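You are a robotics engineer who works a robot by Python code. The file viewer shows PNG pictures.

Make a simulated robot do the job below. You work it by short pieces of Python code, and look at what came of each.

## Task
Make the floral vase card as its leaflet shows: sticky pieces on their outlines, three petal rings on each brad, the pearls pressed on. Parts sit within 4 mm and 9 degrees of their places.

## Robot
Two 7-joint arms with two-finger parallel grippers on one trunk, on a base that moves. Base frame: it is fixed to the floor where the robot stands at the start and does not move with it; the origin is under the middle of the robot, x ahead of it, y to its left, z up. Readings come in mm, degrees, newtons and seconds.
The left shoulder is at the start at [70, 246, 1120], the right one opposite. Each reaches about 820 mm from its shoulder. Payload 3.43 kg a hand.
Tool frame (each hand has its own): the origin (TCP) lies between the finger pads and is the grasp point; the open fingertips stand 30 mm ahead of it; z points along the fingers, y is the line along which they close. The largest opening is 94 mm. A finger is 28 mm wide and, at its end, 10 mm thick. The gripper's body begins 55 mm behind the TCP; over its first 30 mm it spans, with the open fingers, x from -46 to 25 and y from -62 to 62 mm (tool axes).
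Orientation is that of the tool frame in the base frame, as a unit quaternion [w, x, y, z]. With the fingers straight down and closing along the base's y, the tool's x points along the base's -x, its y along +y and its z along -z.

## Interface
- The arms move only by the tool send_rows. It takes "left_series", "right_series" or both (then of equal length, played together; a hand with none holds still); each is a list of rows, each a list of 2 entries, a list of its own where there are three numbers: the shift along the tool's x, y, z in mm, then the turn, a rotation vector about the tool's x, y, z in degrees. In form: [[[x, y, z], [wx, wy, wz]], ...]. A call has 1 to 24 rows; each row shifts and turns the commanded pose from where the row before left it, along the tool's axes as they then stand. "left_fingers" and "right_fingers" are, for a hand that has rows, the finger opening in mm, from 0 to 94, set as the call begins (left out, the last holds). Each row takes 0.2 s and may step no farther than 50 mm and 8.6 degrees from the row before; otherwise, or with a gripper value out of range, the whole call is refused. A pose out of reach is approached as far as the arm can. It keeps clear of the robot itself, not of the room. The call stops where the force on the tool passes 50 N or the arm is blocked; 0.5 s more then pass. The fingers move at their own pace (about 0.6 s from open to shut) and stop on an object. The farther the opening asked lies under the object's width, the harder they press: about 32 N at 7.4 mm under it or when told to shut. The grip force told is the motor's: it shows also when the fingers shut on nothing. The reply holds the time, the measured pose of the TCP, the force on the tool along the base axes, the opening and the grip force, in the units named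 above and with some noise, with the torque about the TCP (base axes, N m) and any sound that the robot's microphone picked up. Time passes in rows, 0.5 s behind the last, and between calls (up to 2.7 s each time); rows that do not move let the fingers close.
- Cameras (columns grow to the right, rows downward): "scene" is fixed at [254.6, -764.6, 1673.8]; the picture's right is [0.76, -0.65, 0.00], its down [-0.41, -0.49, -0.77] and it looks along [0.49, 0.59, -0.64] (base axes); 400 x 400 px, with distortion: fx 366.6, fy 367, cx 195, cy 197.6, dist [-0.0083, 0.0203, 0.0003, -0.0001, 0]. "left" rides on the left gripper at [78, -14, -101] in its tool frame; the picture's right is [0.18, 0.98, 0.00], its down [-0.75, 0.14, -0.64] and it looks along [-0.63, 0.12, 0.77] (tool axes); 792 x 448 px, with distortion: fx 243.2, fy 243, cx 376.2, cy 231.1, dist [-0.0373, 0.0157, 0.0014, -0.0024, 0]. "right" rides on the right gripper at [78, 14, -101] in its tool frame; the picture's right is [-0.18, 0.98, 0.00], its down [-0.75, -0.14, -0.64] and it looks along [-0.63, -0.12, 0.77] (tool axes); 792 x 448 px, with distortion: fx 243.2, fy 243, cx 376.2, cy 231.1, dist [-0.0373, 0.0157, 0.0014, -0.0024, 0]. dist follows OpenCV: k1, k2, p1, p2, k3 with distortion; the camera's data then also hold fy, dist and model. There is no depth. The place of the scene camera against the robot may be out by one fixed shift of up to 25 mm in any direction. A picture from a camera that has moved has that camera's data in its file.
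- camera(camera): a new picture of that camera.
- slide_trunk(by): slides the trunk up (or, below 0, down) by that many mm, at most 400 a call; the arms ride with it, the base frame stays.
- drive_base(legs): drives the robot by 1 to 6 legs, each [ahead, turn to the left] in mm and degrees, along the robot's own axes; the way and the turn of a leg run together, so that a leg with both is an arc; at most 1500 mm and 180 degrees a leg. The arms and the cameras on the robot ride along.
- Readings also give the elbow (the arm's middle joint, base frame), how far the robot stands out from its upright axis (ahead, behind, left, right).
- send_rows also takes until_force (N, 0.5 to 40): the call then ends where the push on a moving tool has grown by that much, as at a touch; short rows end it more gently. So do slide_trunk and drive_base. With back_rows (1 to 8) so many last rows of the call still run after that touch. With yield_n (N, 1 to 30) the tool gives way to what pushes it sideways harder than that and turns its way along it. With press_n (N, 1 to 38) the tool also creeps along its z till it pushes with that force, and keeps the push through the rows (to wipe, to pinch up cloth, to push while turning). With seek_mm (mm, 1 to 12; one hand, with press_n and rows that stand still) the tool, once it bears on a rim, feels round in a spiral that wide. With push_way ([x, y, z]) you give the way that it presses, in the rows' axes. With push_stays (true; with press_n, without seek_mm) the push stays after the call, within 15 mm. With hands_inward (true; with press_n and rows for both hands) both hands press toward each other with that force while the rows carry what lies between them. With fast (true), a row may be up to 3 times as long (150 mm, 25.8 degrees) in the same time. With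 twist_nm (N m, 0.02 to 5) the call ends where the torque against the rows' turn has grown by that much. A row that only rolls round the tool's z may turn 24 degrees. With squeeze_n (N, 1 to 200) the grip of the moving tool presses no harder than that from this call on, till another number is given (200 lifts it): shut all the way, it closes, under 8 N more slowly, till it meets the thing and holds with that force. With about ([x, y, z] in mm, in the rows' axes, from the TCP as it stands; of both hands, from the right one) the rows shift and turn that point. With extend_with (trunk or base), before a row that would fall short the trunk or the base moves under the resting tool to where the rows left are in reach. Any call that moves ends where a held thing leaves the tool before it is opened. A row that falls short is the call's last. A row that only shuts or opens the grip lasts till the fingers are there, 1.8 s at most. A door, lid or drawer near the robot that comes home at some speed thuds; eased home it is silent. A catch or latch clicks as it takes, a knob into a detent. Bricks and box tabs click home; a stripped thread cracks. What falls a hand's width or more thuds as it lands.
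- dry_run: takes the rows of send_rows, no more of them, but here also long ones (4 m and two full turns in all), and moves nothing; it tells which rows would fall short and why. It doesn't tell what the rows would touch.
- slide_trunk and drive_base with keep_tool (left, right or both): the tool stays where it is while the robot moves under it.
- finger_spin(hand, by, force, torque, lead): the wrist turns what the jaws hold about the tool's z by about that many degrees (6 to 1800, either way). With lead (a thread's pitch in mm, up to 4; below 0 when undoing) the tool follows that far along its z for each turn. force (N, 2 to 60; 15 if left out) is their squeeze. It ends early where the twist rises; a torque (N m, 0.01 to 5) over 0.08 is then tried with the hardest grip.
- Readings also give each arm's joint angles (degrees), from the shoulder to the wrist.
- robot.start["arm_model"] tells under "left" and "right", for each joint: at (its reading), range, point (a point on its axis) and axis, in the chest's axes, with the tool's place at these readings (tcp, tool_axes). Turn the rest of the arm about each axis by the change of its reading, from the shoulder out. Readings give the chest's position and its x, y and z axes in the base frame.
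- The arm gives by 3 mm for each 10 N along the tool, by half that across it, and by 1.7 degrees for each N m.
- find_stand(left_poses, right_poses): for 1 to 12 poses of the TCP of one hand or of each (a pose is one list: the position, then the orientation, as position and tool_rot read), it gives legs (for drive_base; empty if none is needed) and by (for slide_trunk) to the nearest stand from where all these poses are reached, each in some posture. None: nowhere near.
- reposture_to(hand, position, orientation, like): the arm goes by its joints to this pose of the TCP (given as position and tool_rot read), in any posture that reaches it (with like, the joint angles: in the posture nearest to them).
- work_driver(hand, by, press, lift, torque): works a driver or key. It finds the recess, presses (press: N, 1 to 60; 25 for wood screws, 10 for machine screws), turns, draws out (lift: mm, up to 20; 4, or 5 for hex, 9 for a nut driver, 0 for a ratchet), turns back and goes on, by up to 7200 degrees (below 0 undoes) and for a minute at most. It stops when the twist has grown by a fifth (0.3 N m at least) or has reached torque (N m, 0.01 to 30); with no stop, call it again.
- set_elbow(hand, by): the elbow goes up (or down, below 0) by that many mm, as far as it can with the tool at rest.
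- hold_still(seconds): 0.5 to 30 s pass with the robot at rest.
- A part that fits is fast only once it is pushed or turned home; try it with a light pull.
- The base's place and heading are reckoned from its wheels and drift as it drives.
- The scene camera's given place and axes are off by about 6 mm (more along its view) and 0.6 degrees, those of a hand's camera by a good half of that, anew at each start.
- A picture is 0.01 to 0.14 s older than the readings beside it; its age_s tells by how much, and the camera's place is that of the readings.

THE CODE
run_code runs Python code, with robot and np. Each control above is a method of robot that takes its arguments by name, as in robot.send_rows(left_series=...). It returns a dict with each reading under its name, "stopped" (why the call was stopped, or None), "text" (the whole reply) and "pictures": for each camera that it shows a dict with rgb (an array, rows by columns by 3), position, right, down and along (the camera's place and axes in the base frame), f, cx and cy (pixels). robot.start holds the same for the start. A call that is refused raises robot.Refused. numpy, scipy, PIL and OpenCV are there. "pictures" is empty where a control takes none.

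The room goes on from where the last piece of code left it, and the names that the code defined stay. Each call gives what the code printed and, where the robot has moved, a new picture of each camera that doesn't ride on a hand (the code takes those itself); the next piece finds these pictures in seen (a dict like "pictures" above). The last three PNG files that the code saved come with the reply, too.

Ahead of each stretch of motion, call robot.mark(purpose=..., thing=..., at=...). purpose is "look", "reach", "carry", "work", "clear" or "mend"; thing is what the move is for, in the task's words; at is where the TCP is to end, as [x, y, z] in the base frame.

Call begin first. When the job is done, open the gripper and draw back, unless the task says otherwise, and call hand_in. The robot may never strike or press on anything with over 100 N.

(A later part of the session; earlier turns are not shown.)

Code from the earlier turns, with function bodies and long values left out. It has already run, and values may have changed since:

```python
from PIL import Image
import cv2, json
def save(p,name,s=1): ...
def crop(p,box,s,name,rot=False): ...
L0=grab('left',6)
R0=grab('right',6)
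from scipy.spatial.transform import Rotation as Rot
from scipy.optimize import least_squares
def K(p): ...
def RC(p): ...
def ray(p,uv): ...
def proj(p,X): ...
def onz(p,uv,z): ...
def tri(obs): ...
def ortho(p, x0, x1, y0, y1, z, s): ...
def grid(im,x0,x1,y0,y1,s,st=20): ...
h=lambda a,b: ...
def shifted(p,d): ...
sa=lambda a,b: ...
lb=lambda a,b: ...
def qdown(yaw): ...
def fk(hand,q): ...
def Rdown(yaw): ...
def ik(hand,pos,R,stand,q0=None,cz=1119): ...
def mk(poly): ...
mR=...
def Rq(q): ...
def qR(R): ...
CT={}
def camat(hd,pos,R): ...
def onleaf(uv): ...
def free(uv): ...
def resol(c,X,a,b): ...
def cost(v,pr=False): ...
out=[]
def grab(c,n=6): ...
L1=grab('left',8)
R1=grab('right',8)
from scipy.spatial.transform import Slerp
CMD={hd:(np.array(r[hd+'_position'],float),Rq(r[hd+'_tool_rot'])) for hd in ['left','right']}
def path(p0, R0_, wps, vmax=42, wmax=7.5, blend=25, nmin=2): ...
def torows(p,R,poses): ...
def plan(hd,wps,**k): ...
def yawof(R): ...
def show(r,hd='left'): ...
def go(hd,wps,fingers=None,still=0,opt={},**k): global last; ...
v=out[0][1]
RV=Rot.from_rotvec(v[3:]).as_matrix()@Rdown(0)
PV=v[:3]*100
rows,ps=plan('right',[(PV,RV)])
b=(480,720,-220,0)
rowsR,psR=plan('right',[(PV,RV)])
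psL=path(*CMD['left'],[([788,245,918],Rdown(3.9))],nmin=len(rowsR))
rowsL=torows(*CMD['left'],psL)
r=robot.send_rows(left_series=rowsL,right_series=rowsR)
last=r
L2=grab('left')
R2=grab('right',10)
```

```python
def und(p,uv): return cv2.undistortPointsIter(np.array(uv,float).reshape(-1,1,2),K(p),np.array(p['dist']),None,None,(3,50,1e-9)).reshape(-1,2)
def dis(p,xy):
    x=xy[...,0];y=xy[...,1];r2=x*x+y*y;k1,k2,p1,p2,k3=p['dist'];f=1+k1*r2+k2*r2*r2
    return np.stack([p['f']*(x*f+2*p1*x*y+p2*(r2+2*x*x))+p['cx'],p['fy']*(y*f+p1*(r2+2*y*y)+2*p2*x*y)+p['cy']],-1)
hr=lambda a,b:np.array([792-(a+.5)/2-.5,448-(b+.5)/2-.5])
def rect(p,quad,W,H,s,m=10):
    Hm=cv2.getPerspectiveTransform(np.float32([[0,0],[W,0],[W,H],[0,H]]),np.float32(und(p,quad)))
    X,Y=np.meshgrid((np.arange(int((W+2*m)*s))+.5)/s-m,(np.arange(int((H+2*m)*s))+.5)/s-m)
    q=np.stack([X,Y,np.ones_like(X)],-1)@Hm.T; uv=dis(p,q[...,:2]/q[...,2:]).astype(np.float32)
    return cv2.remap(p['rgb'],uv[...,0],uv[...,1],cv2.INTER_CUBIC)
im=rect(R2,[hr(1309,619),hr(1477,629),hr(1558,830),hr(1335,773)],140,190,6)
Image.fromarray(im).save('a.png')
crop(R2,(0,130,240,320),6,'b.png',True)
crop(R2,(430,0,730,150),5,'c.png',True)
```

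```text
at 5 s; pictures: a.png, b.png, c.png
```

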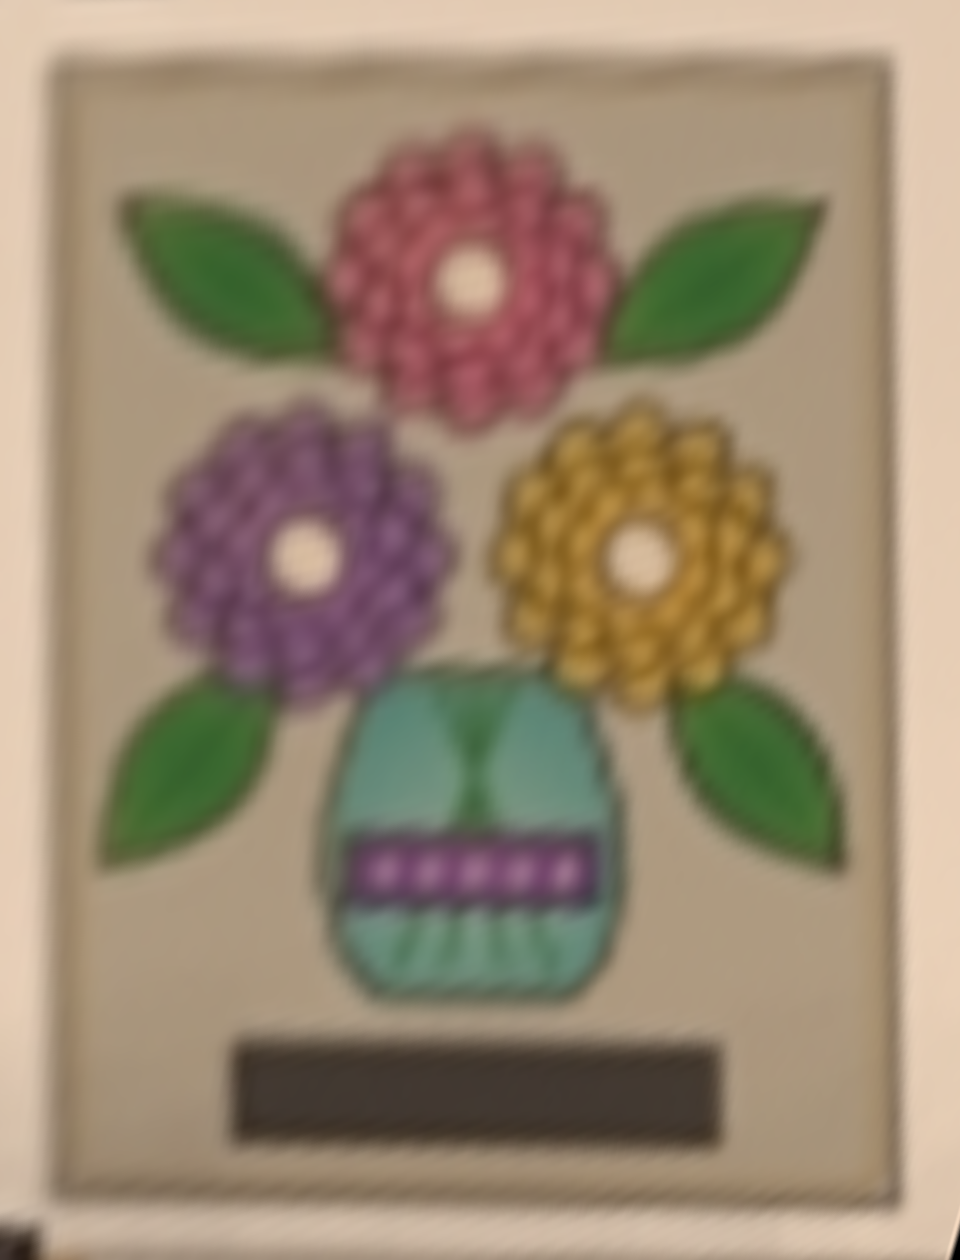

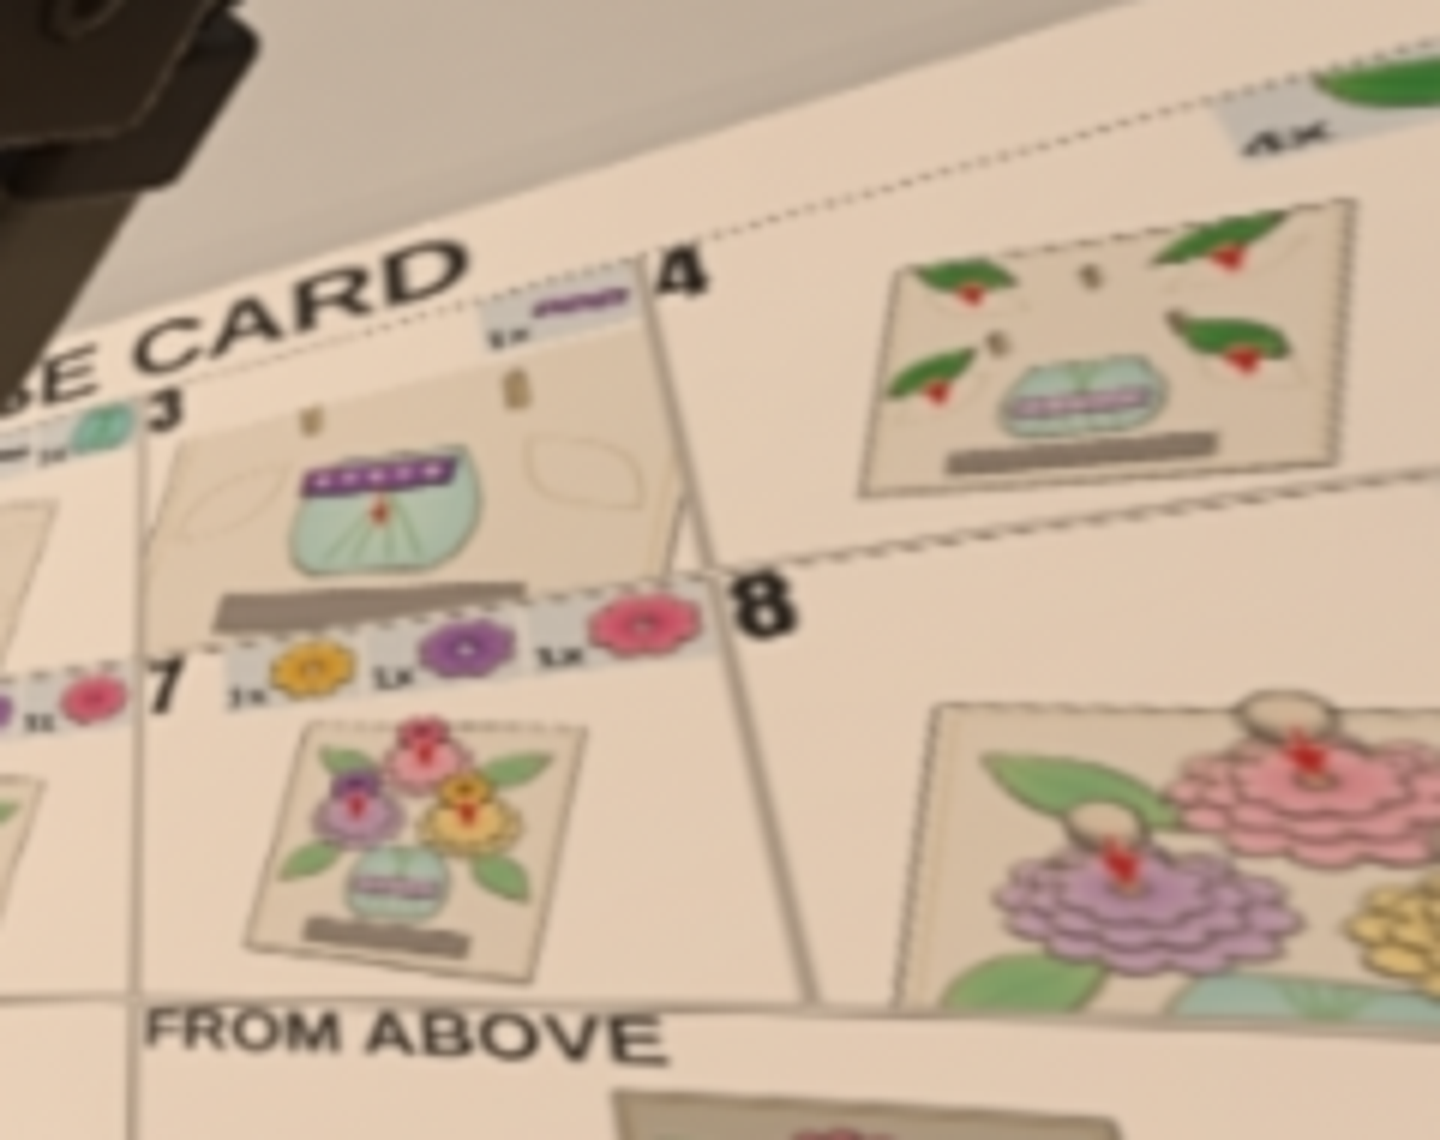

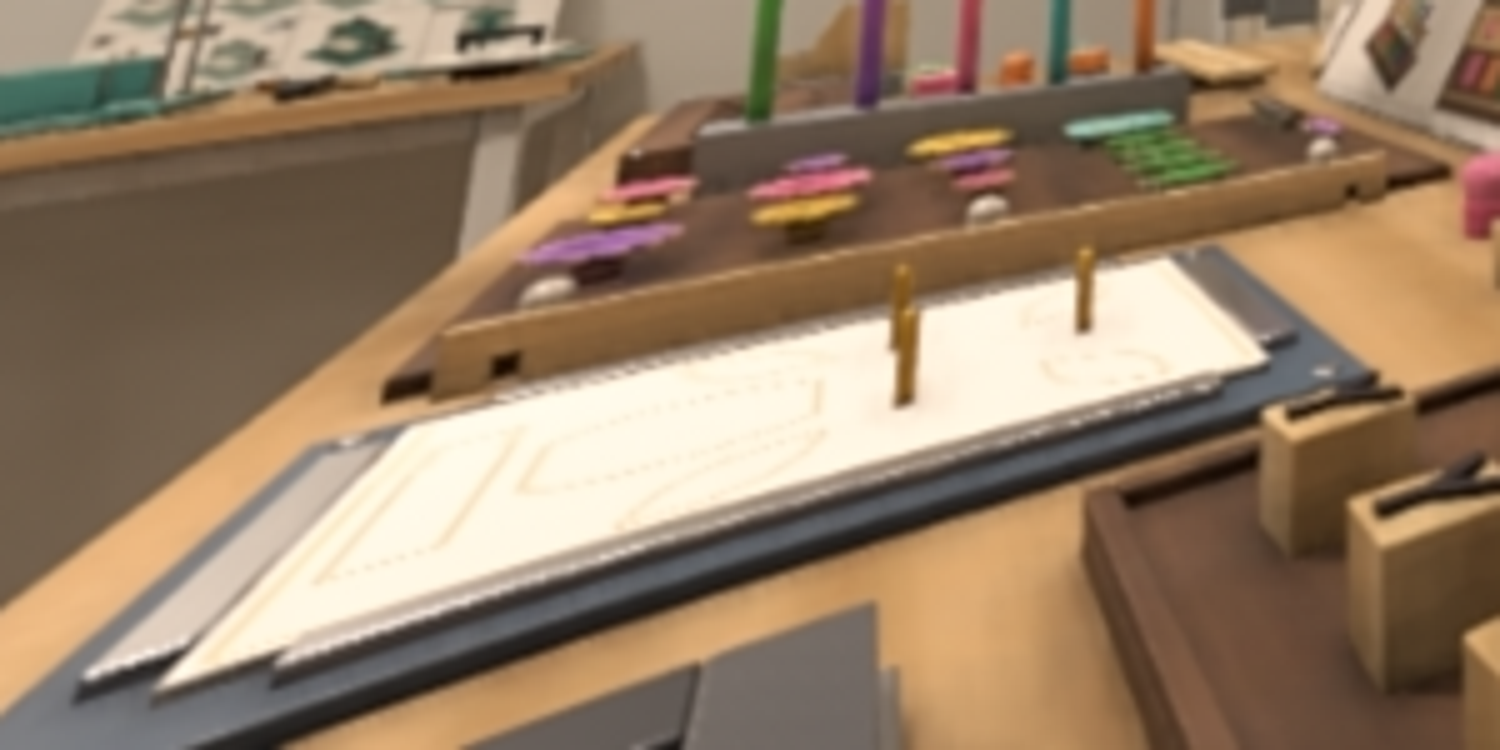

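```python
def toolcam(hd='left'):
    c=dict(L2); c['position']=np.array([78,-14,-101.]); c['right'],c['down'],c['along']=CT['left'][1]; return c
def zoom(p,box,s,pts=[],lines=[],gamma=1,ticks=10):
    im=np.array(Image.fromarray(p['rgb']).crop(box).resize((int((box[2]-box[0])*s),int((box[3]-box[1])*s)),Image.BICUBIC))
    if gamma!=1: im=(255*(im/255.)**gamma).astype(np.uint8)
    T=lambda uv:((np.array(uv)-box[:2]+.5)*s-.5)
    for uv in pts: cv2.circle(im,tuple(np.round(T(uv)).astype(int)),3,(255,0,0),1)
    for l in lines: cv2.polylines(im,[np.round(T(l)*8).astype(np.int32)],False,(255,0,0),1,cv2.LINE_AA,3)
    if ticks:
        for u in range(-(-box[0]//ticks)*ticks,box[2],ticks):
            c=int(T([u,0])[0]);cv2.line(im,(c,0),(c,8),(0,255,255),1);cv2.putText(im,str(u),(c-12,20),0,.4,(0,255,255),1)
        for v in range(-(-box[1]//ticks)*ticks,box[3],ticks):
            c=int(T([0,v])[1]);cv2.line(im,(0,c),(8,c),(0,255,255),1);cv2.putText(im,str(v),(10,c+4),0,.4,(0,255,255),1)
    return im
def sv(im,n): Image.fromarray(im).save(n)
tc=toolcam()
ln=[proj(tc,np.array([[14,s*47,-20],[14,s*47,30],[-14,s*47,30],[-14,s*47,-20]],float)) for s in (1,-1)]+[proj(tc,np.array([[14,s*47,30],[14,s*57,30]],float)) for s in (1,-1)]
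sv(zoom(L2,(210,140,330,280),8,lines=ln,gamma=.6),'a.png');sv(zoom(L2,(420,160,540,300),8,lines=ln,gamma=.6),'b.png')
sv(zoom(L2,(200,115,440,195),6),'c.png')
```

```text
at 5 s; pictures: a.png, b.png, c.png
```

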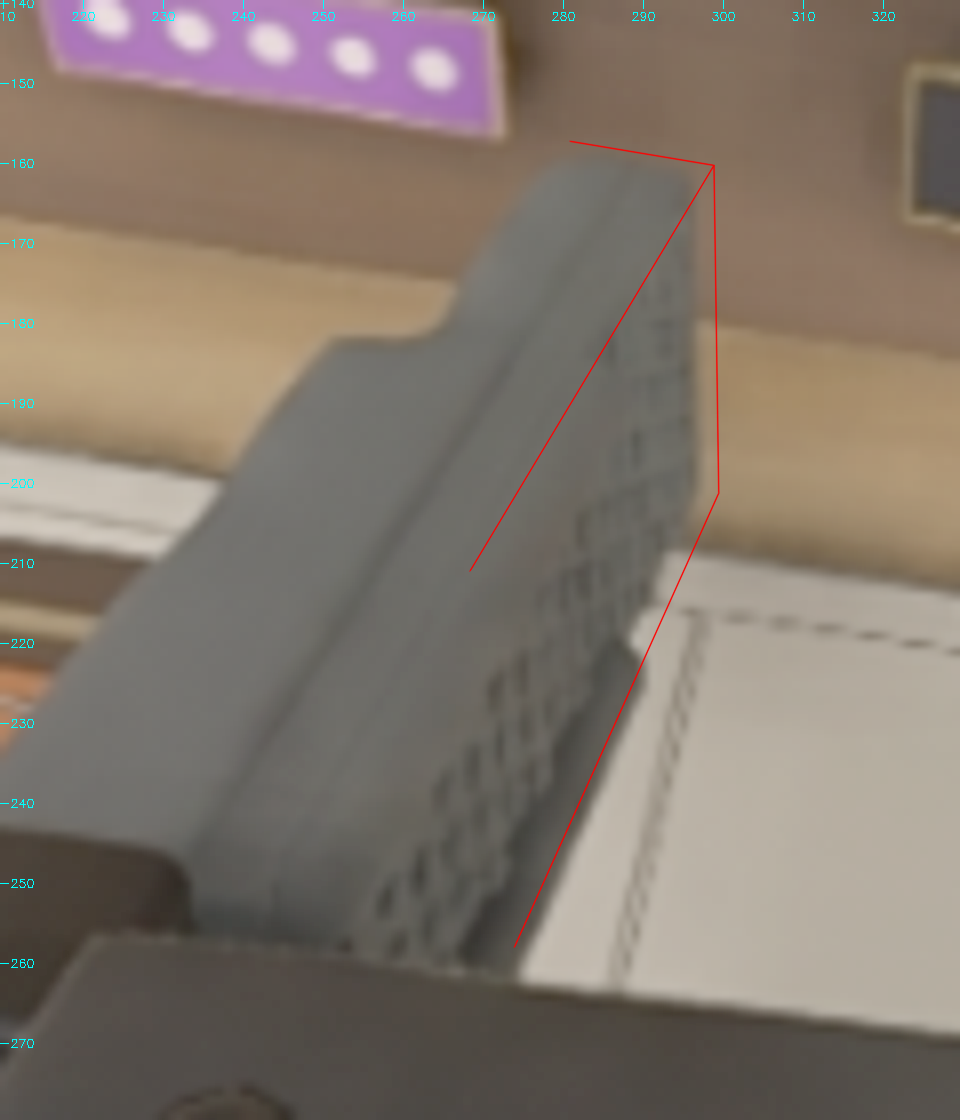

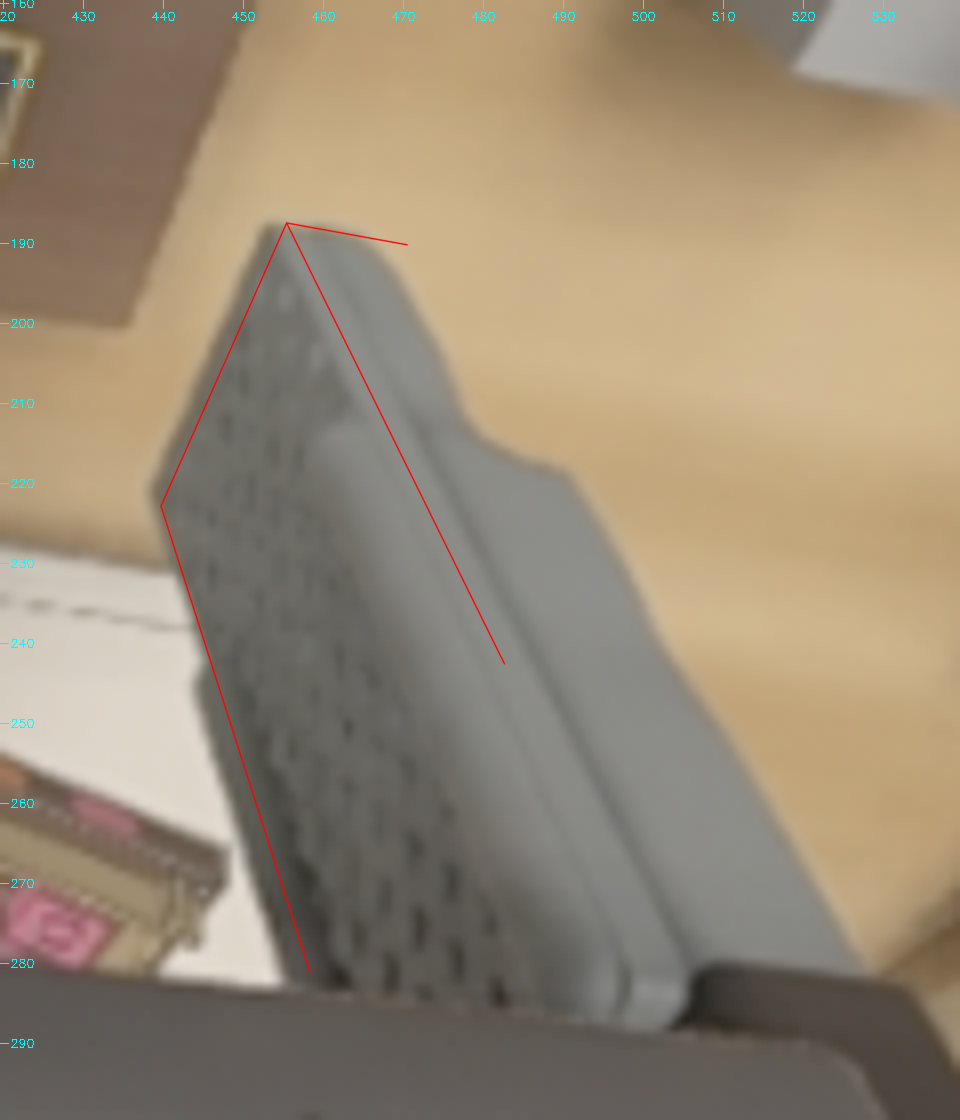

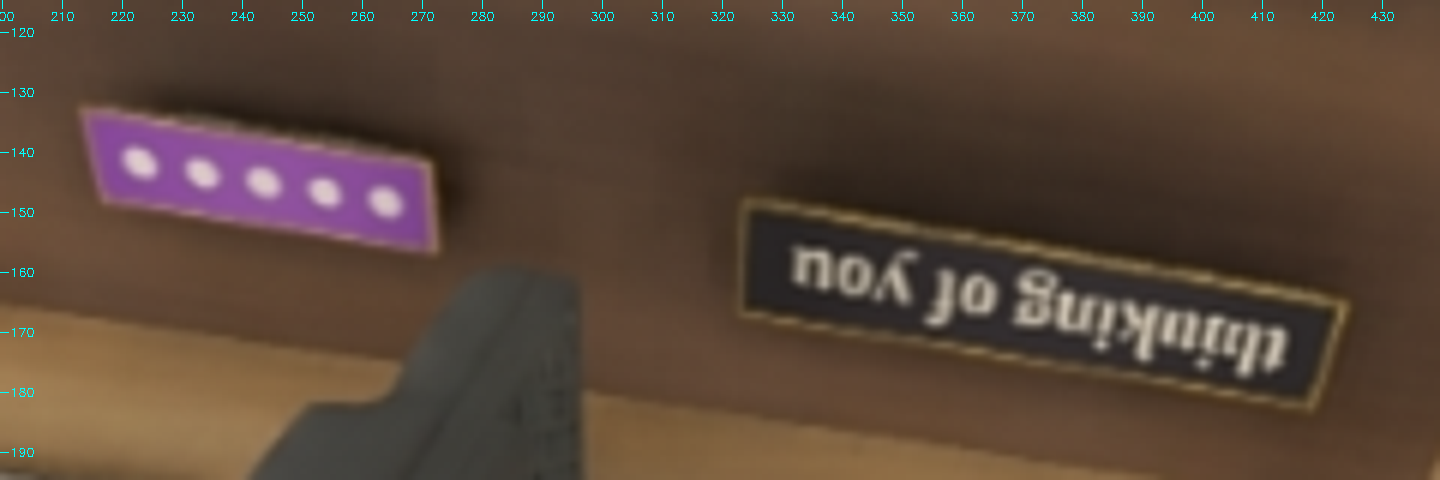

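```python
sv(zoom(L2,(60,0,290,130),6,gamma=.55),'a.png')
sv(zoom(R1,(480,40,720,260),5,gamma=.6),'b.png')
im=zoom(R2,(450,80,660,140),7,gamma=.7,ticks=0)[::-1,::-1];sv(im,'c.png')
```

```text
at 5 s; pictures: a.png, b.png, c.png
```

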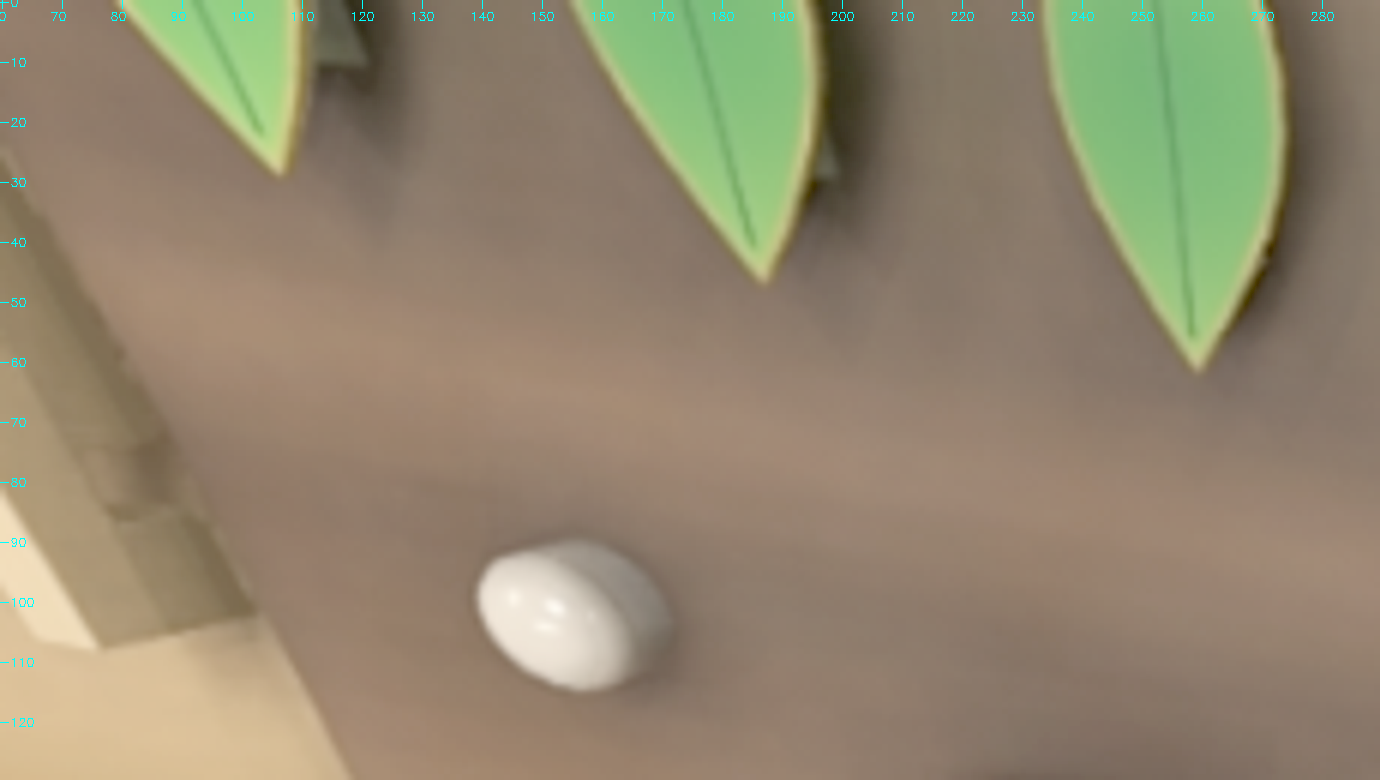

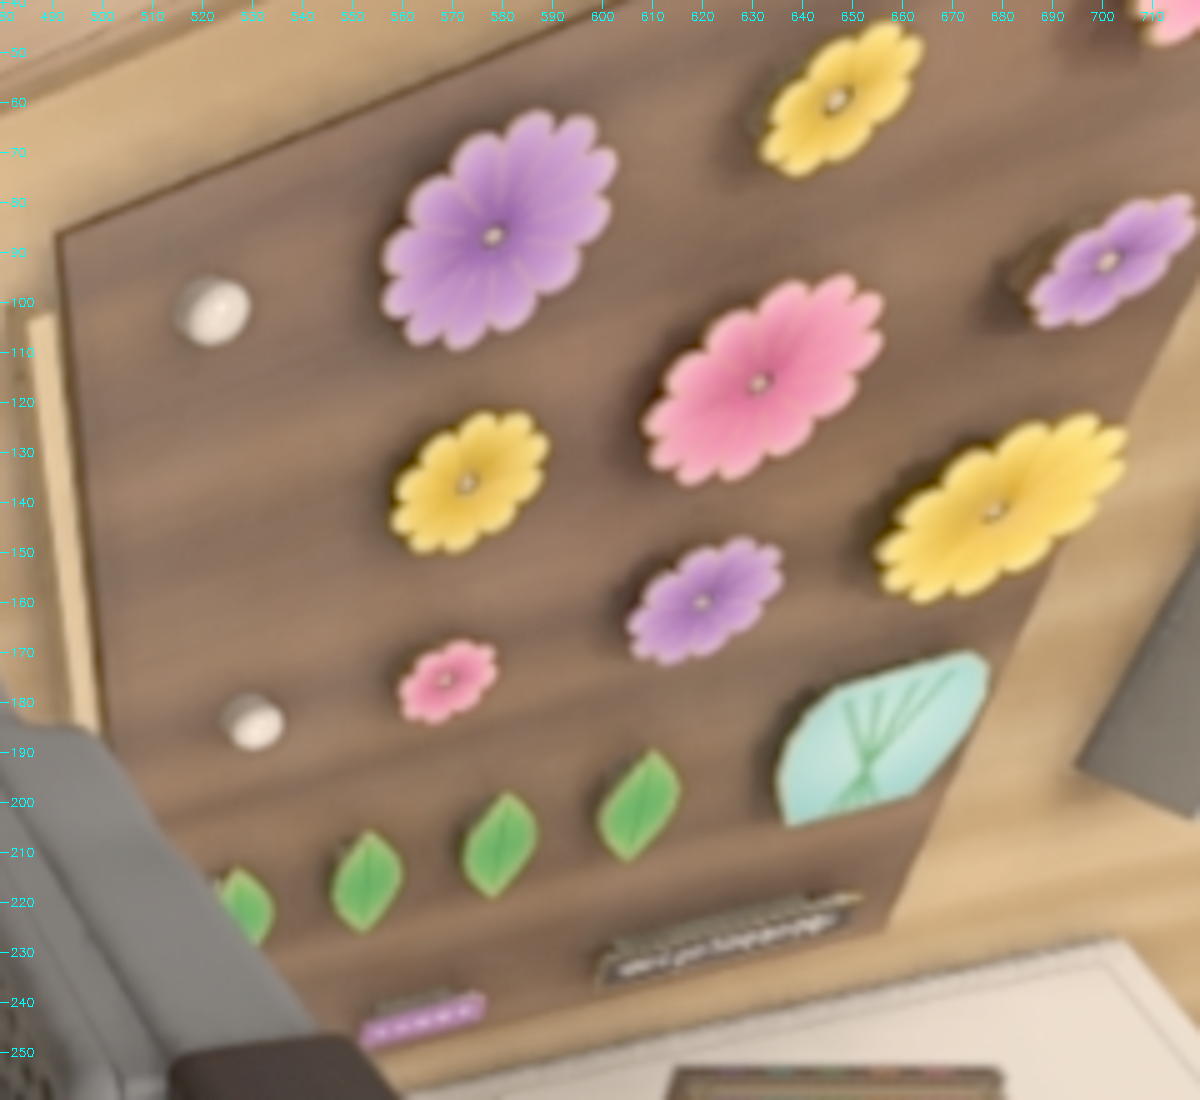

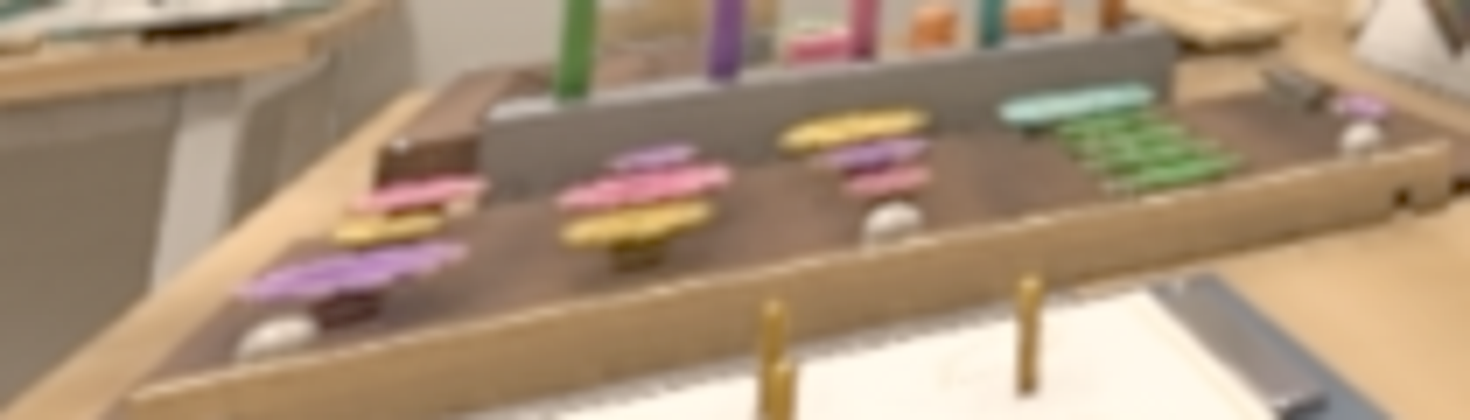

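```python
mL=mk([(200,896),(350,680),(380,655),(320,600),(360,520),(400,480),(495,365),(530,358),(555,315),(598,318),(598,410),(555,525),(905,562),(875,440),(903,372),(935,374),(962,425),(988,435),(1030,560),(1085,570),(1098,610),(1118,700),(1135,735),(1215,896)])
MASK={'left':mL,'right':mR}
for v_,c in [(L0,'left'),(R0,'right')]: v_['cam']=c
def patch(p,X,hx,hy,s=4,yaw=0,ret_mask=False):
    a=np.radians(yaw);ex=np.array([np.cos(a),np.sin(a),0]);ey=np.array([-np.sin(a),np.cos(a),0])
    xs=hx-(np.arange(int(2*hx*s))+.5)/s; ys=hy-(np.arange(int(2*hy*s))+.5)/s
    W=np.array(X)+xs[:,None,None]*ex+ys[None,:,None]*ey
    uv=proj(p,W).astype(np.float32)
    im=cv2.remap(p['rgb'],uv[...,0],uv[...,1],cv2.INTER_CUBIC)
    if ret_mask: return im,cv2.remap(p.get('mask',MASK[p['cam']]),uv[...,0],uv[...,1],cv2.INTER_NEAREST,borderValue=0)
    return im
def feat(im):
    g=np.log(im.astype(np.float32).max(2)+20); return cv2.GaussianBlur(g,(0,0),2)-cv2.GaussianBlur(g,(0,0),14)
def match(p,X,tm,m=7,s=4):
    hx,hy=tm.shape[0]/2/s,tm.shape[1]/2/s
    im,ms=patch(p,X,hx+m,hy+m,s,ret_mask=True)
    if ms[m*s+6:-m*s-6,m*s+6:-m*s-6].mean()<.995: return None
    c=cv2.matchTemplate(feat(im),tm,cv2.TM_CCOEFF_NORMED);i,j=np.unravel_index(c.argmax(),c.shape)
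    if min(i,j)==0 or i==c.shape[0]-1 or j==c.shape[1]-1: return None
    di=.5*(c[i-1,j]-c[i+1,j])/(c[i-1,j]-2*c[i,j]+c[i+1,j]);dj=.5*(c[i,j-1]-c[i,j+1])/(c[i,j-1]-2*c[i,j]+c[i,j+1])
    Y=np.array(X)+[m-(i+di)/s,m-(j+dj)/s,0]
    return proj(p,Y),c[i,j]
def tmpl(p,X,hx,hy,s=4):
    return feat(patch(p,X,hx+7,hy+7,s))[7*s:-7*s,7*s:-7*s].copy()
F={'vase':((708.5,264.5,841),31,28,L1),'leaf1':((713.5,200,841),26,14,L1),'leaf2':((716.5,159,841),26,14,L1),'leaf3':((719.5,117,841),26,14,R1),'leaf4':((722.5,75.5,841),26,14,L1),
'band':((796.5,147,840),10,24,L2),'banner':((788,245.5,841),12,43,L2),
'yelL':((631.5,265,841),28,28,L1),'purM':((636.5,197.5,841),22,22,L1),'pinkS':((641.5,129.5,841),16,16,L1),
'purS':((568.5,260.5,841),16,16,L1),'pinkL':((573,193.5,841),28,28,R1),'yelM':((578,126,841),22,22,L1),
'pinkM':((502.2,256.3,841),22,22,L0),'yelS':((507.7,188.8,841),16,16,L0),'purL':((512,121,841),28,28,L0),
'cvase':((576.5,-110.5,828),31,28,R1),'cban':((533.5,-113,828),12,44,R1),'cl3':((586,-62.5,828),21,16,R1),'cl4':((591.5,-156,828),19,18,R1),'cl1':((665.5,-63.5,828),16,21,R1),'cl2':((670.5,-144,828),17,20,R1)}
V={'L0':L0,'R0':R0,'L1':L1,'R1':R1,'L2':L2}
TM={k:tmpl(v[3],v[0],v[1],v[2]) for k,v in F.items()}
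OBS={}
for vn,p in V.items():
    o=[]
    for k,v in F.items():
        m=match(p,v[0],TM[k])
        if m and m[1]>.55: OBS[vn,k]=m[0];o.append('%s %.2f'%(k,m[1]))
    print(vn,o)
```

```text
L0 ['vase 0.95', 'yelL 0.92', 'purS 0.79', 'yelM 0.70', 'pinkM 1.00', 'yelS 1.00', 'purL 1.00', 'cvase 0.91', 'cl3 0.88']
R0 ['yelL 0.72', 'purS 0.63', 'pinkM 0.84', 'yelS 0.88', 'cvase 0.83', 'cban 0.80', 'cl3 0.89', 'cl4 0.86', 'cl2 0.80']
L1 ['vase 1.00', 'leaf1 1.00', 'leaf2 1.00', 'band 0.85', 'banner 0.79', 'yelL 1.00', 'purM 1.00', 'pinkS 1.00', 'purS 1.00', 'yelM 1.00']
R1 ['vase 0.84', 'leaf1 0.86', 'leaf2 0.85', 'leaf3 1.00', 'band 0.66', 'banner 0.62', 'yelL 0.79', 'purM 0.79', 'pinkS 0.88', 'purS 0.76', 'pinkL 1.00', 'yelM 0.59', 'yelS 0.90', 'purL 0.83', 'cvase 1.00', 'cban 1.00', 'cl3 1.00', 'cl4 1.00', 'cl1 1.00', 'cl2 1.00']
L2 ['band 1.00', 'banner 1.00']
at 5 s; pictures: none, as the robot has not moved
```

```python
F.update({'vaseT':((720,265.5,841),20,28,L2),'leaf1t':((726,201,841),14,14,L2),'leaf2t':((730,160,841),13,14,L2)})
for k in ['vaseT','leaf1t','leaf2t']:
    v=F[k];TM[k]=tmpl(v[3],v[0],v[1],v[2])
    for vn,p in V.items():
        m=match(p,v[0],TM[k])
        if m and m[1]>.55: OBS[vn,k]=m[0];print(vn,k,m[1])
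V['R2']=R2
ims=[zoom(L0,(35,125,115,185),8,ticks=5),zoom(L1,(50,55,130,115),8,ticks=5),zoom(R1,(385,180,465,240),8,ticks=5),zoom(R2,(495,55,575,115),8,ticks=5)]
sv(np.vstack([np.hstack(ims[:2]),np.hstack(ims[2:])]),'a.png')
```

```text
L1 vaseT 0.9162593
R1 vaseT 0.71867377
L2 vaseT 1.0
L1 leaf1t 0.94850427
R1 leaf1t 0.84261316
L2 leaf1t 1.0
L1 leaf2t 0.82496554
R1 leaf2t 0.75930244
L2 leaf2t 1.0
at 5 s; pictures: a.png
```

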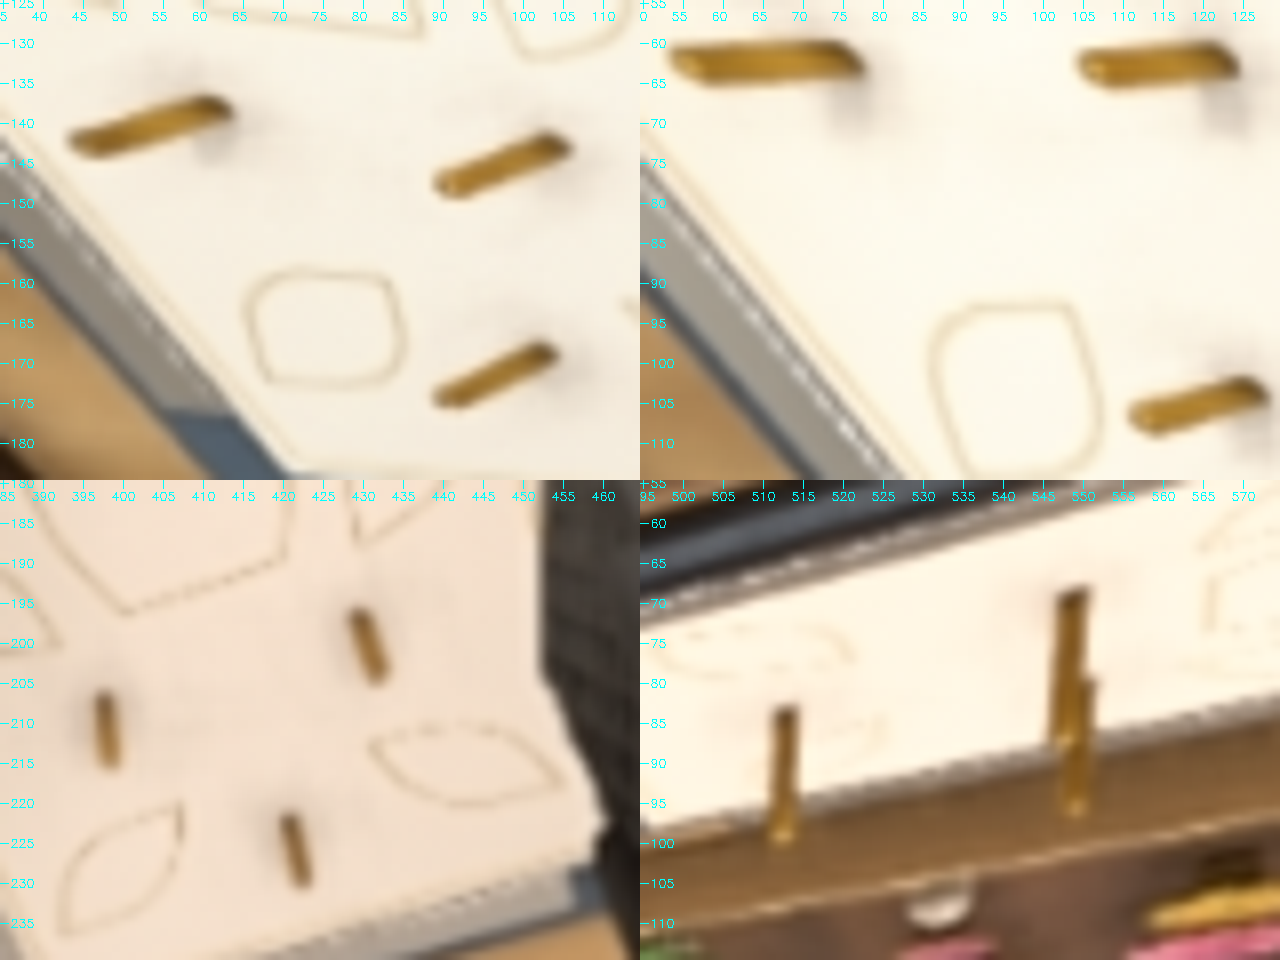

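```python
for vn,d in {'L0':[(61.0,138.3),(46.0,142.4),(103.3,143.0),(91.0,147.5),(102.2,169.0),(90.9,174.0)],'L1':[(74.5,62.3),(56.7,62.8),(122.0,62.5),(106.8,63.2),(125.7,103.5),(113.3,106.9)],'R1':[(397.6,207.2),(398.2,214.7),(429.4,196.8),(431.8,204.0),(420.8,222.3),(422.3,229.4)],'R2':[(548.7,68.7),(547.5,87.0),(550.0,79.8),(549.0,95.2),(512.8,83.3),(512.3,98.6)]}.items():
    for k,uv in zip(['Yb','Yt','Pub','Put','Pkb','Pkt'],d): OBS[vn,k]=np.array(uv)
X0={k:np.array(v[0],float) for k,v in F.items()}
for k,xy in [('Y',(624,-135)),('Pu',(620,-79)),('Pk',(668,-104))]: X0[k+'b']=np.array(xy+(828.,));X0[k+'t']=np.array(xy+(849.,))
CAMP={'left':np.array([78,-14,-101.]),'right':np.array([78,14,-101.])}
CAMR={'left':RC(dict(right=[.18,.98,0],down=[-.75,.14,-.64],along=[-.63,.12,.77])),'right':RC(dict(right=[-.18,.98,0],down=[-.75,-.14,-.64],along=[-.63,-.12,.77]))}
# the camera axes in the tool frame, from the start readings (made symmetric)
A=CT['left'][1];B=CT['right'][1]*np.array([[-1],[1],[1]])*np.array([1,-1,1]);M=(A+B)/2;M[0,2]=0
CAMR['left']=RC(dict(right=M[0],down=M[1],along=M[2]));CAMR['right']=CAMR['left']*np.array([[-1],[1],[1]])*np.array([1,-1,1])
print(CAMR)
def toolpose(p):
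    R=RC(p).T@CAMR[p['cam']];return p['position']-R@CAMP[p['cam']],R
for vn,p in V.items(): t,R=toolpose(p);print(vn,t.round(2),round(yawof(R),2),R[:,2].round(4))
def corr(p,m,extra=None):
    t,R=toolpose(p);c=dict(p)
    if extra is not None:
        R=Rot.from_rotvec(np.radians(extra[3:])).as_matrix()@R;t=t+extra[:3]
    c['position']=t+R@(CAMP[p['cam']]+m[:3]);c['right'],c['down'],c['along']=CAMR[p['cam']]@Rot.from_rotvec(np.radians(m[3:])).as_matrix().T@R.T
    c['t']=t;c['R']=R
    return c
def tcam(m):
    c=dict(L2);c['position']=CAMP['left']+m[:3];c['right'],c['down'],c['along']=CAMR['left']@Rot.from_rotvec(np.radians(m[3:])).as_matrix().T;return c
FP=np.array([[14,-47,30],[14,47,30],[-14,-47,30],[-14,47,30.]]);FU=np.array([(296.6,161.2),(453.2,187.3),(296.8,201.5),(438.2,221.8)])
def BA(pr=True):
    global MT,XS,EX
    ks=[k for k in X0 if sum(1 for (vn,kk) in OBS if kk==k)>=2];vs=list(V)
    def un(x): return {'left':x[:6],'right':x[6:12]},x[12:15],x[15:15+6*len(vs)].reshape(-1,6),x[15+6*len(vs):].reshape(-1,3)
    idx={vn:[i for i,k in enumerate(ks) if (vn,k) in OBS] for vn in vs};UV={vn:np.array([OBS[vn,ks[i]] for i in idx[vn]]).reshape(-1,2) for vn in vs}
    def f(x,det=False):
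        m,b,e,X=un(x);o=[]
        for j,vn in enumerate(vs):
            if not idx[vn]: continue
            Xv=X[idx[vn]]
            if vn in('L0','R0'): Xv=Xv@Rot.from_euler('z',b[2],degrees=True).as_matrix().T+[b[0],b[1],0]
            d=proj(corr(V[vn],m[V[vn]['cam']],e[j]),Xv)-UV[vn];o.append(d.ravel()/.3)
            if det: print(vn,'rms %.2f'%np.sqrt((d**2).mean()),'extra',e[j].round(2),[(ks[i],dd.round(1).tolist()) for i,dd in zip(idx[vn],d) if np.abs(dd).max()>.7])
        o.append((proj(tcam(m['left']),FP)-FU).ravel()/.9)
        o+=[m['left']/([2.5]*3+[.35]*3),m['right']/([2.5]*3+[.35]*3),b/[5,5,.5],(e/([.4]*3+[.06]*3)).ravel()]
        for k in ['Y','Pu','Pk']: o.append((X[ks.index(k+'b')]-X[ks.index(k+'t')])[:2]/.3)
        return np.concatenate(o)
    x=np.r_[np.zeros(15+6*len(vs)),np.array([X0[k] for k in ks]).ravel()]
    r=least_squares(f,x,loss='soft_l1',f_scale=2,max_nfev=25);m,b,e,X=un(r.x);MT=m;XS=dict(zip(ks,X));EX=dict(zip(vs,e))
    sd=np.sqrt(np.diag(np.linalg.inv(r.jac.T@r.jac)))
    print('mounts',{k:v.round(2) for k,v in m.items()},'sd',sd[:6].round(2),'base',b.round(2))
    print('finger res',(proj(tcam(m['left']),FP)-FU).round(1).tolist())
    if pr:
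        f(r.x,True)
        for i,k in enumerate(ks): print(k,X[i].round(1),sd[15+6*len(vs)+3*i:][:3].round(1))
BA()
```

```text
{'left': array([[ 1.83321839e-01,  9.83052735e-01,  6.50989946e-04],
       [-7.54083912e-01,  1.41048007e-01, -6.41453750e-01],
       [-6.30674684e-01,  1.17101580e-01,  7.67161432e-01]]), 'right': array([[-1.83321839e-01,  9.83052735e-01, -6.50989946e-04],
       [-7.54083912e-01, -1.41048007e-01, -6.41453750e-01],
       [-6.30674684e-01, -1.17101580e-01,  7.67161432e-01]])}
L0 [ 493.48  317.52 1093.31] 0.04 [-1.1e-03 -3.0e-04 -1.0e+00]
R0 [ 352.95  -63.46 1071.75] 0.04 [ 0.0014 -0.003  -1.    ]
L1 [ 657.82  237.8  1093.68] -7.8 [-0.0015  0.0012 -1.    ]
R1 [ 465.72 -120.23 1071.6 ] -7.83 [-2.4e-03  6.0e-04 -1.0e+00]
L2 [788.16 244.99 918.18] 3.76 [-0.0015 -0.     -1.    ]
R2 [ 704.49 -457.44  976.38] 72.74 [ 0.455   0.7716 -0.4446]
mounts {'left': array([ 1.79,  1.65, -0.53,  0.13, -0.31,  0.22]), 'right': array([-0.1 ,  2.94,  0.23,  0.28, -0.26,  0.07])} sd [0.56 0.46 0.65 0.13 0.13 0.15] base [-3.49  0.43 -0.04]
finger res [[0.2, -0.4], [-0.7, -0.1], [1.0, -0.2], [-0.9, 0.4]]
L0 rms 0.17 extra [ 0.25 -0.01  0.13 -0.01 -0.03  0.04] []
R0 rms 0.06 extra [-0.22  0.01  0.07  0.02  0.01  0.  ] []
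L1 rms 0.14 extra [-0.08  0.08  0.06 -0.01  0.01 -0.03] []
R1 rms 0.09 extra [ 0.59 -0.2   0.01 -0.06 -0.05 -0.03] []
L2 rms 0.09 extra [-0.27  0.09  0.03  0.    0.01 -0.01] []
R2 rms 0.32 extra [-0.16  0.03 -0.33 -0.04  0.    0.02] []
vase [709.6 265.1 839.5] [0.7 0.6 1.1]
leaf1 [714.4 200.1 839.9] [0.7 0.6 1.1]
leaf2 [717.2 158.8 840. ] [0.7 0.6 1.1]
band [795.5 147.3 839.8] [0.7 0.6 1.1]
banner [787.3 246.7 840.8] [0.8 0.6 1.3]
yelL [631.8 265.7 841.5] [0.6 0.7 1. ]
purM [636.4 198.2 841.9] [0.6 0.7 1. ]
pinkS [641.1 130.2 842.2] [0.6 0.7 1. ]
purS [568.8 261.4 841.5] [0.6 0.8 0.9]
yelM [577.6 127.  841.8] [0.6 0.8 0.9]
pinkM [506.2 256.5 840.7] [0.8 0.9 1.1]
yelS [511.5 188.8 841.5] [0.6 0.9 0.9]
purL [515.6 120.8 841.6] [0.7 1.  0.9]
cvase [ 577.9 -110.   831.2] [1.  1.2 1.1]
cban [ 535.1 -112.5  831. ] [1.7 1.3 2.9]
cl3 [587.3 -62.5 830.8] [0.9 1.1 1.1]
cl4 [ 592.3 -155.1  832.1] [2.5 1.5 3.4]
cl2 [ 669.6 -143.2  833.7] [3.6 1.4 4. ]
vaseT [719.  267.1 840.2] [0.6 0.6 1.2]
leaf1t [724.8 202.  840.5] [0.5 0.5 1. ]
leaf2t [728.7 160.7 840.5] [0.6 0.5 1. ]
Yb [ 625.1 -134.6  832.1] [1.  1.2 1.1]
Yt [ 625.  -134.3  852.6] [1.  1.2 1. ]
Pub [621.4 -79.  831.8] [0.9 1.1 1. ]
Put [621.1 -78.8 852.5] [0.9 1.1 1. ]
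Pkb [ 668.8 -103.7  832.1] [0.9 1.  1.1]
Pkt [ 668.7 -103.5  852.3] [0.9 1.  1.1]
at 5 s; pictures: none, as the robot has not moved
```

```python
def C(vn): return corr(V[vn],MT[V[vn]['cam']],EX.get(vn))
zp=lambda box,s,pts:(np.array(pts,float)+.5)/s-.5+np.array(box[:2])
cs=zp((200,115),6,[(743,198),(1349,302),(1315,411),(738,316)])
for z in (839.5,840.5):
    W=onz(C('L2'),cs,z);print(W.mean(0).round(2),np.linalg.norm(W-np.roll(W,1,0),axis=1).round(2),np.degrees(np.arctan2(-(W[1]+W[2]-W[0]-W[3])[0],(W[1]+W[2]-W[0]-W[3])[1])))
cb=zp((200,115),6,[(79,106),(435,160),(439,255),(102,204)])
W=onz(C('L2'),cb,840);print('band',W.mean(0).round(2),np.linalg.norm(W-np.roll(W,1,0),axis=1).round(2),np.degrees(np.arctan2(-(W[1]+W[2]-W[0]-W[3])[0],(W[1]+W[2]-W[0]-W[3])[1])))
print('tray corner',tri([(C('L2'),h(875,402)),(C('L1'),h(827,406)),(C('R1'),h(1313,453))]))
print('tray corner',tri([(C('L0'),h(290,102)),(C('R1'),h(982,173)),(C('R0'),h(892,365))]))
```

```text
[791.65 245.34 839.5 ] [16.27 79.25 16.45 79.41] 4.002442255795743
[791.2  245.24 840.5 ] [16.18 78.81 16.36 78.97] 4.0024422557957795
band [798.37 146.8  840.  ] [12.41 42.29 12.65 41.79] 4.498154688744818
tray corner (array([816.10348386, 312.24830438, 828.68227062]), [array([-0.3,  0.5]), array([-0.2,  0.1]), array([ 0.3, -0.4])])
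tray corner (array([485.527899  ,  26.07810955, 824.26832434]), [array([0.9, 0.6]), array([-0.1, -2.1]), array([-0.4,  1.3])])
at 5 s; pictures: none, as the robot has not moved
```

```python
def cross(im,s=4,rects=[],circ=[]):
    im=im.copy();H,W=im.shape[:2];c=np.array([W/2-.5,H/2-.5])
    P_=lambda x,y:tuple(np.round((c+[-y*s,-x*s])*8).astype(int))
    cv2.line(im,P_(3,0),P_(-3,0),(255,0,0),1,cv2.LINE_AA,3);cv2.line(im,P_(0,3),P_(0,-3),(255,0,0),1,cv2.LINE_AA,3)
    for hx,hy in rects: cv2.rectangle(im,P_(hx,hy),P_(-hx,-hy),(255,0,0),1,cv2.LINE_AA,3)
    for r_ in circ: cv2.circle(im,P_(0,0),int(r_*s*8),(255,0,0),1,cv2.LINE_AA,3)
    return im
sv(np.vstack([np.hstack([cross(patch(C(v),(791.4,245.3,840),20,50,6,4),6,[(8,40)]),cross(patch(C(v),(798.4,146.8,840),20,30,6,4),6,[(6,21)])]) for v in ['L2','L1','R1','L0']]),'a.png')
```

```text
at 5 s; pictures: a.png
```

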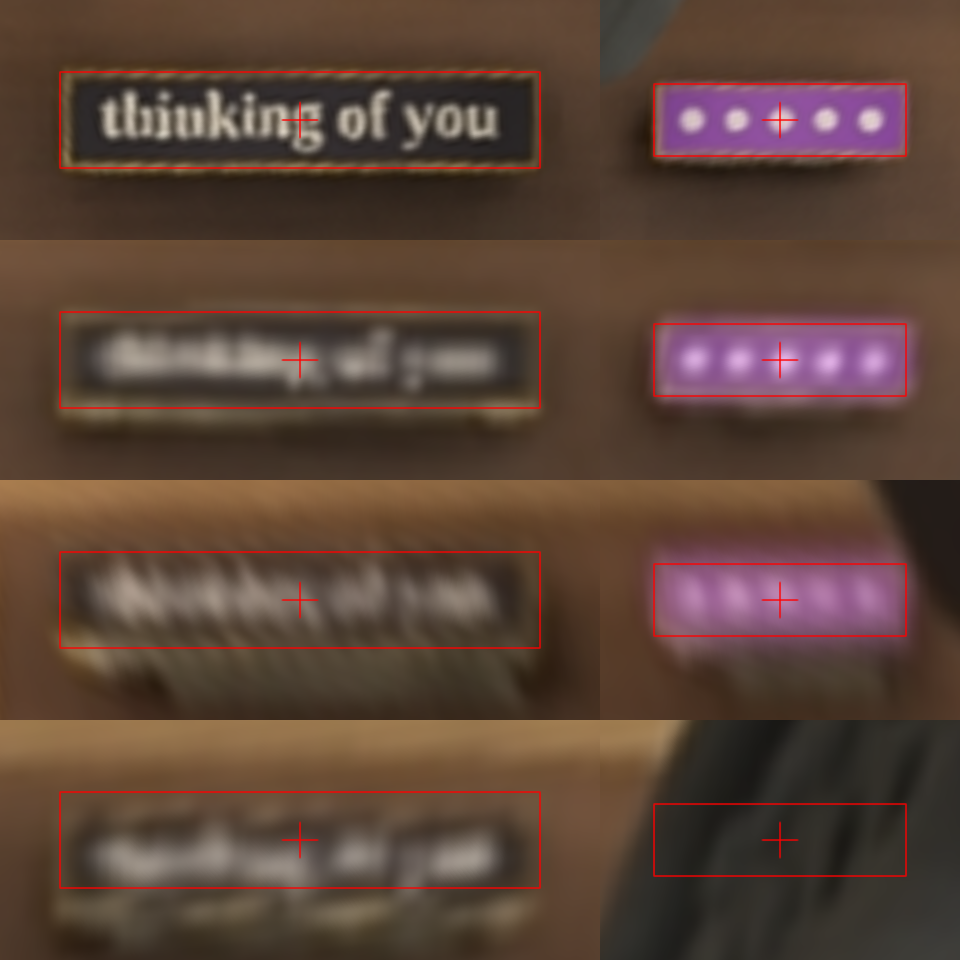

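```python
robot.mark(purpose='reach',thing='the banner',at=[791.5,245.1,867])
r=go('left',[([791.5,245.1,880],Rdown(4.0)),([791.5,245.1,867],None)],fingers=90,vmax=22)
V['L3']=grab('left');t,R=toolpose(V['L3']);print(t.round(2),yawof(R),R[:,2])
save(V['L3'],'a.png',2)
sv(np.vstack([cross(patch(C('L3'),(791.5,245.1,z),20,60,8,4),8,[(8,40)]) for z in (839,840,841)]),'b.png')
```

```text
t 6.5 stop None pos [790.5, 245.8, 867.5] cmd [791.5 245.1 867. ] yaw 3.7 zax [-0.004 -0.    -1.   ] F [0.1, 0.0, -0.5] w 89.9 gf 0.2 q [115.6, 2.3, -14.9, 61.0, 33.0, -66.1, 12.4]
   ["left joints allow a turn about the tool's z of: [220.0, -170.0]"]
[791.78 247.14 865.21] 3.671711902582288 [-2.63762828e-03  7.14020332e-04 -9.99996267e-01]
at 7 s; pictures: scene, a.png, b.png
```

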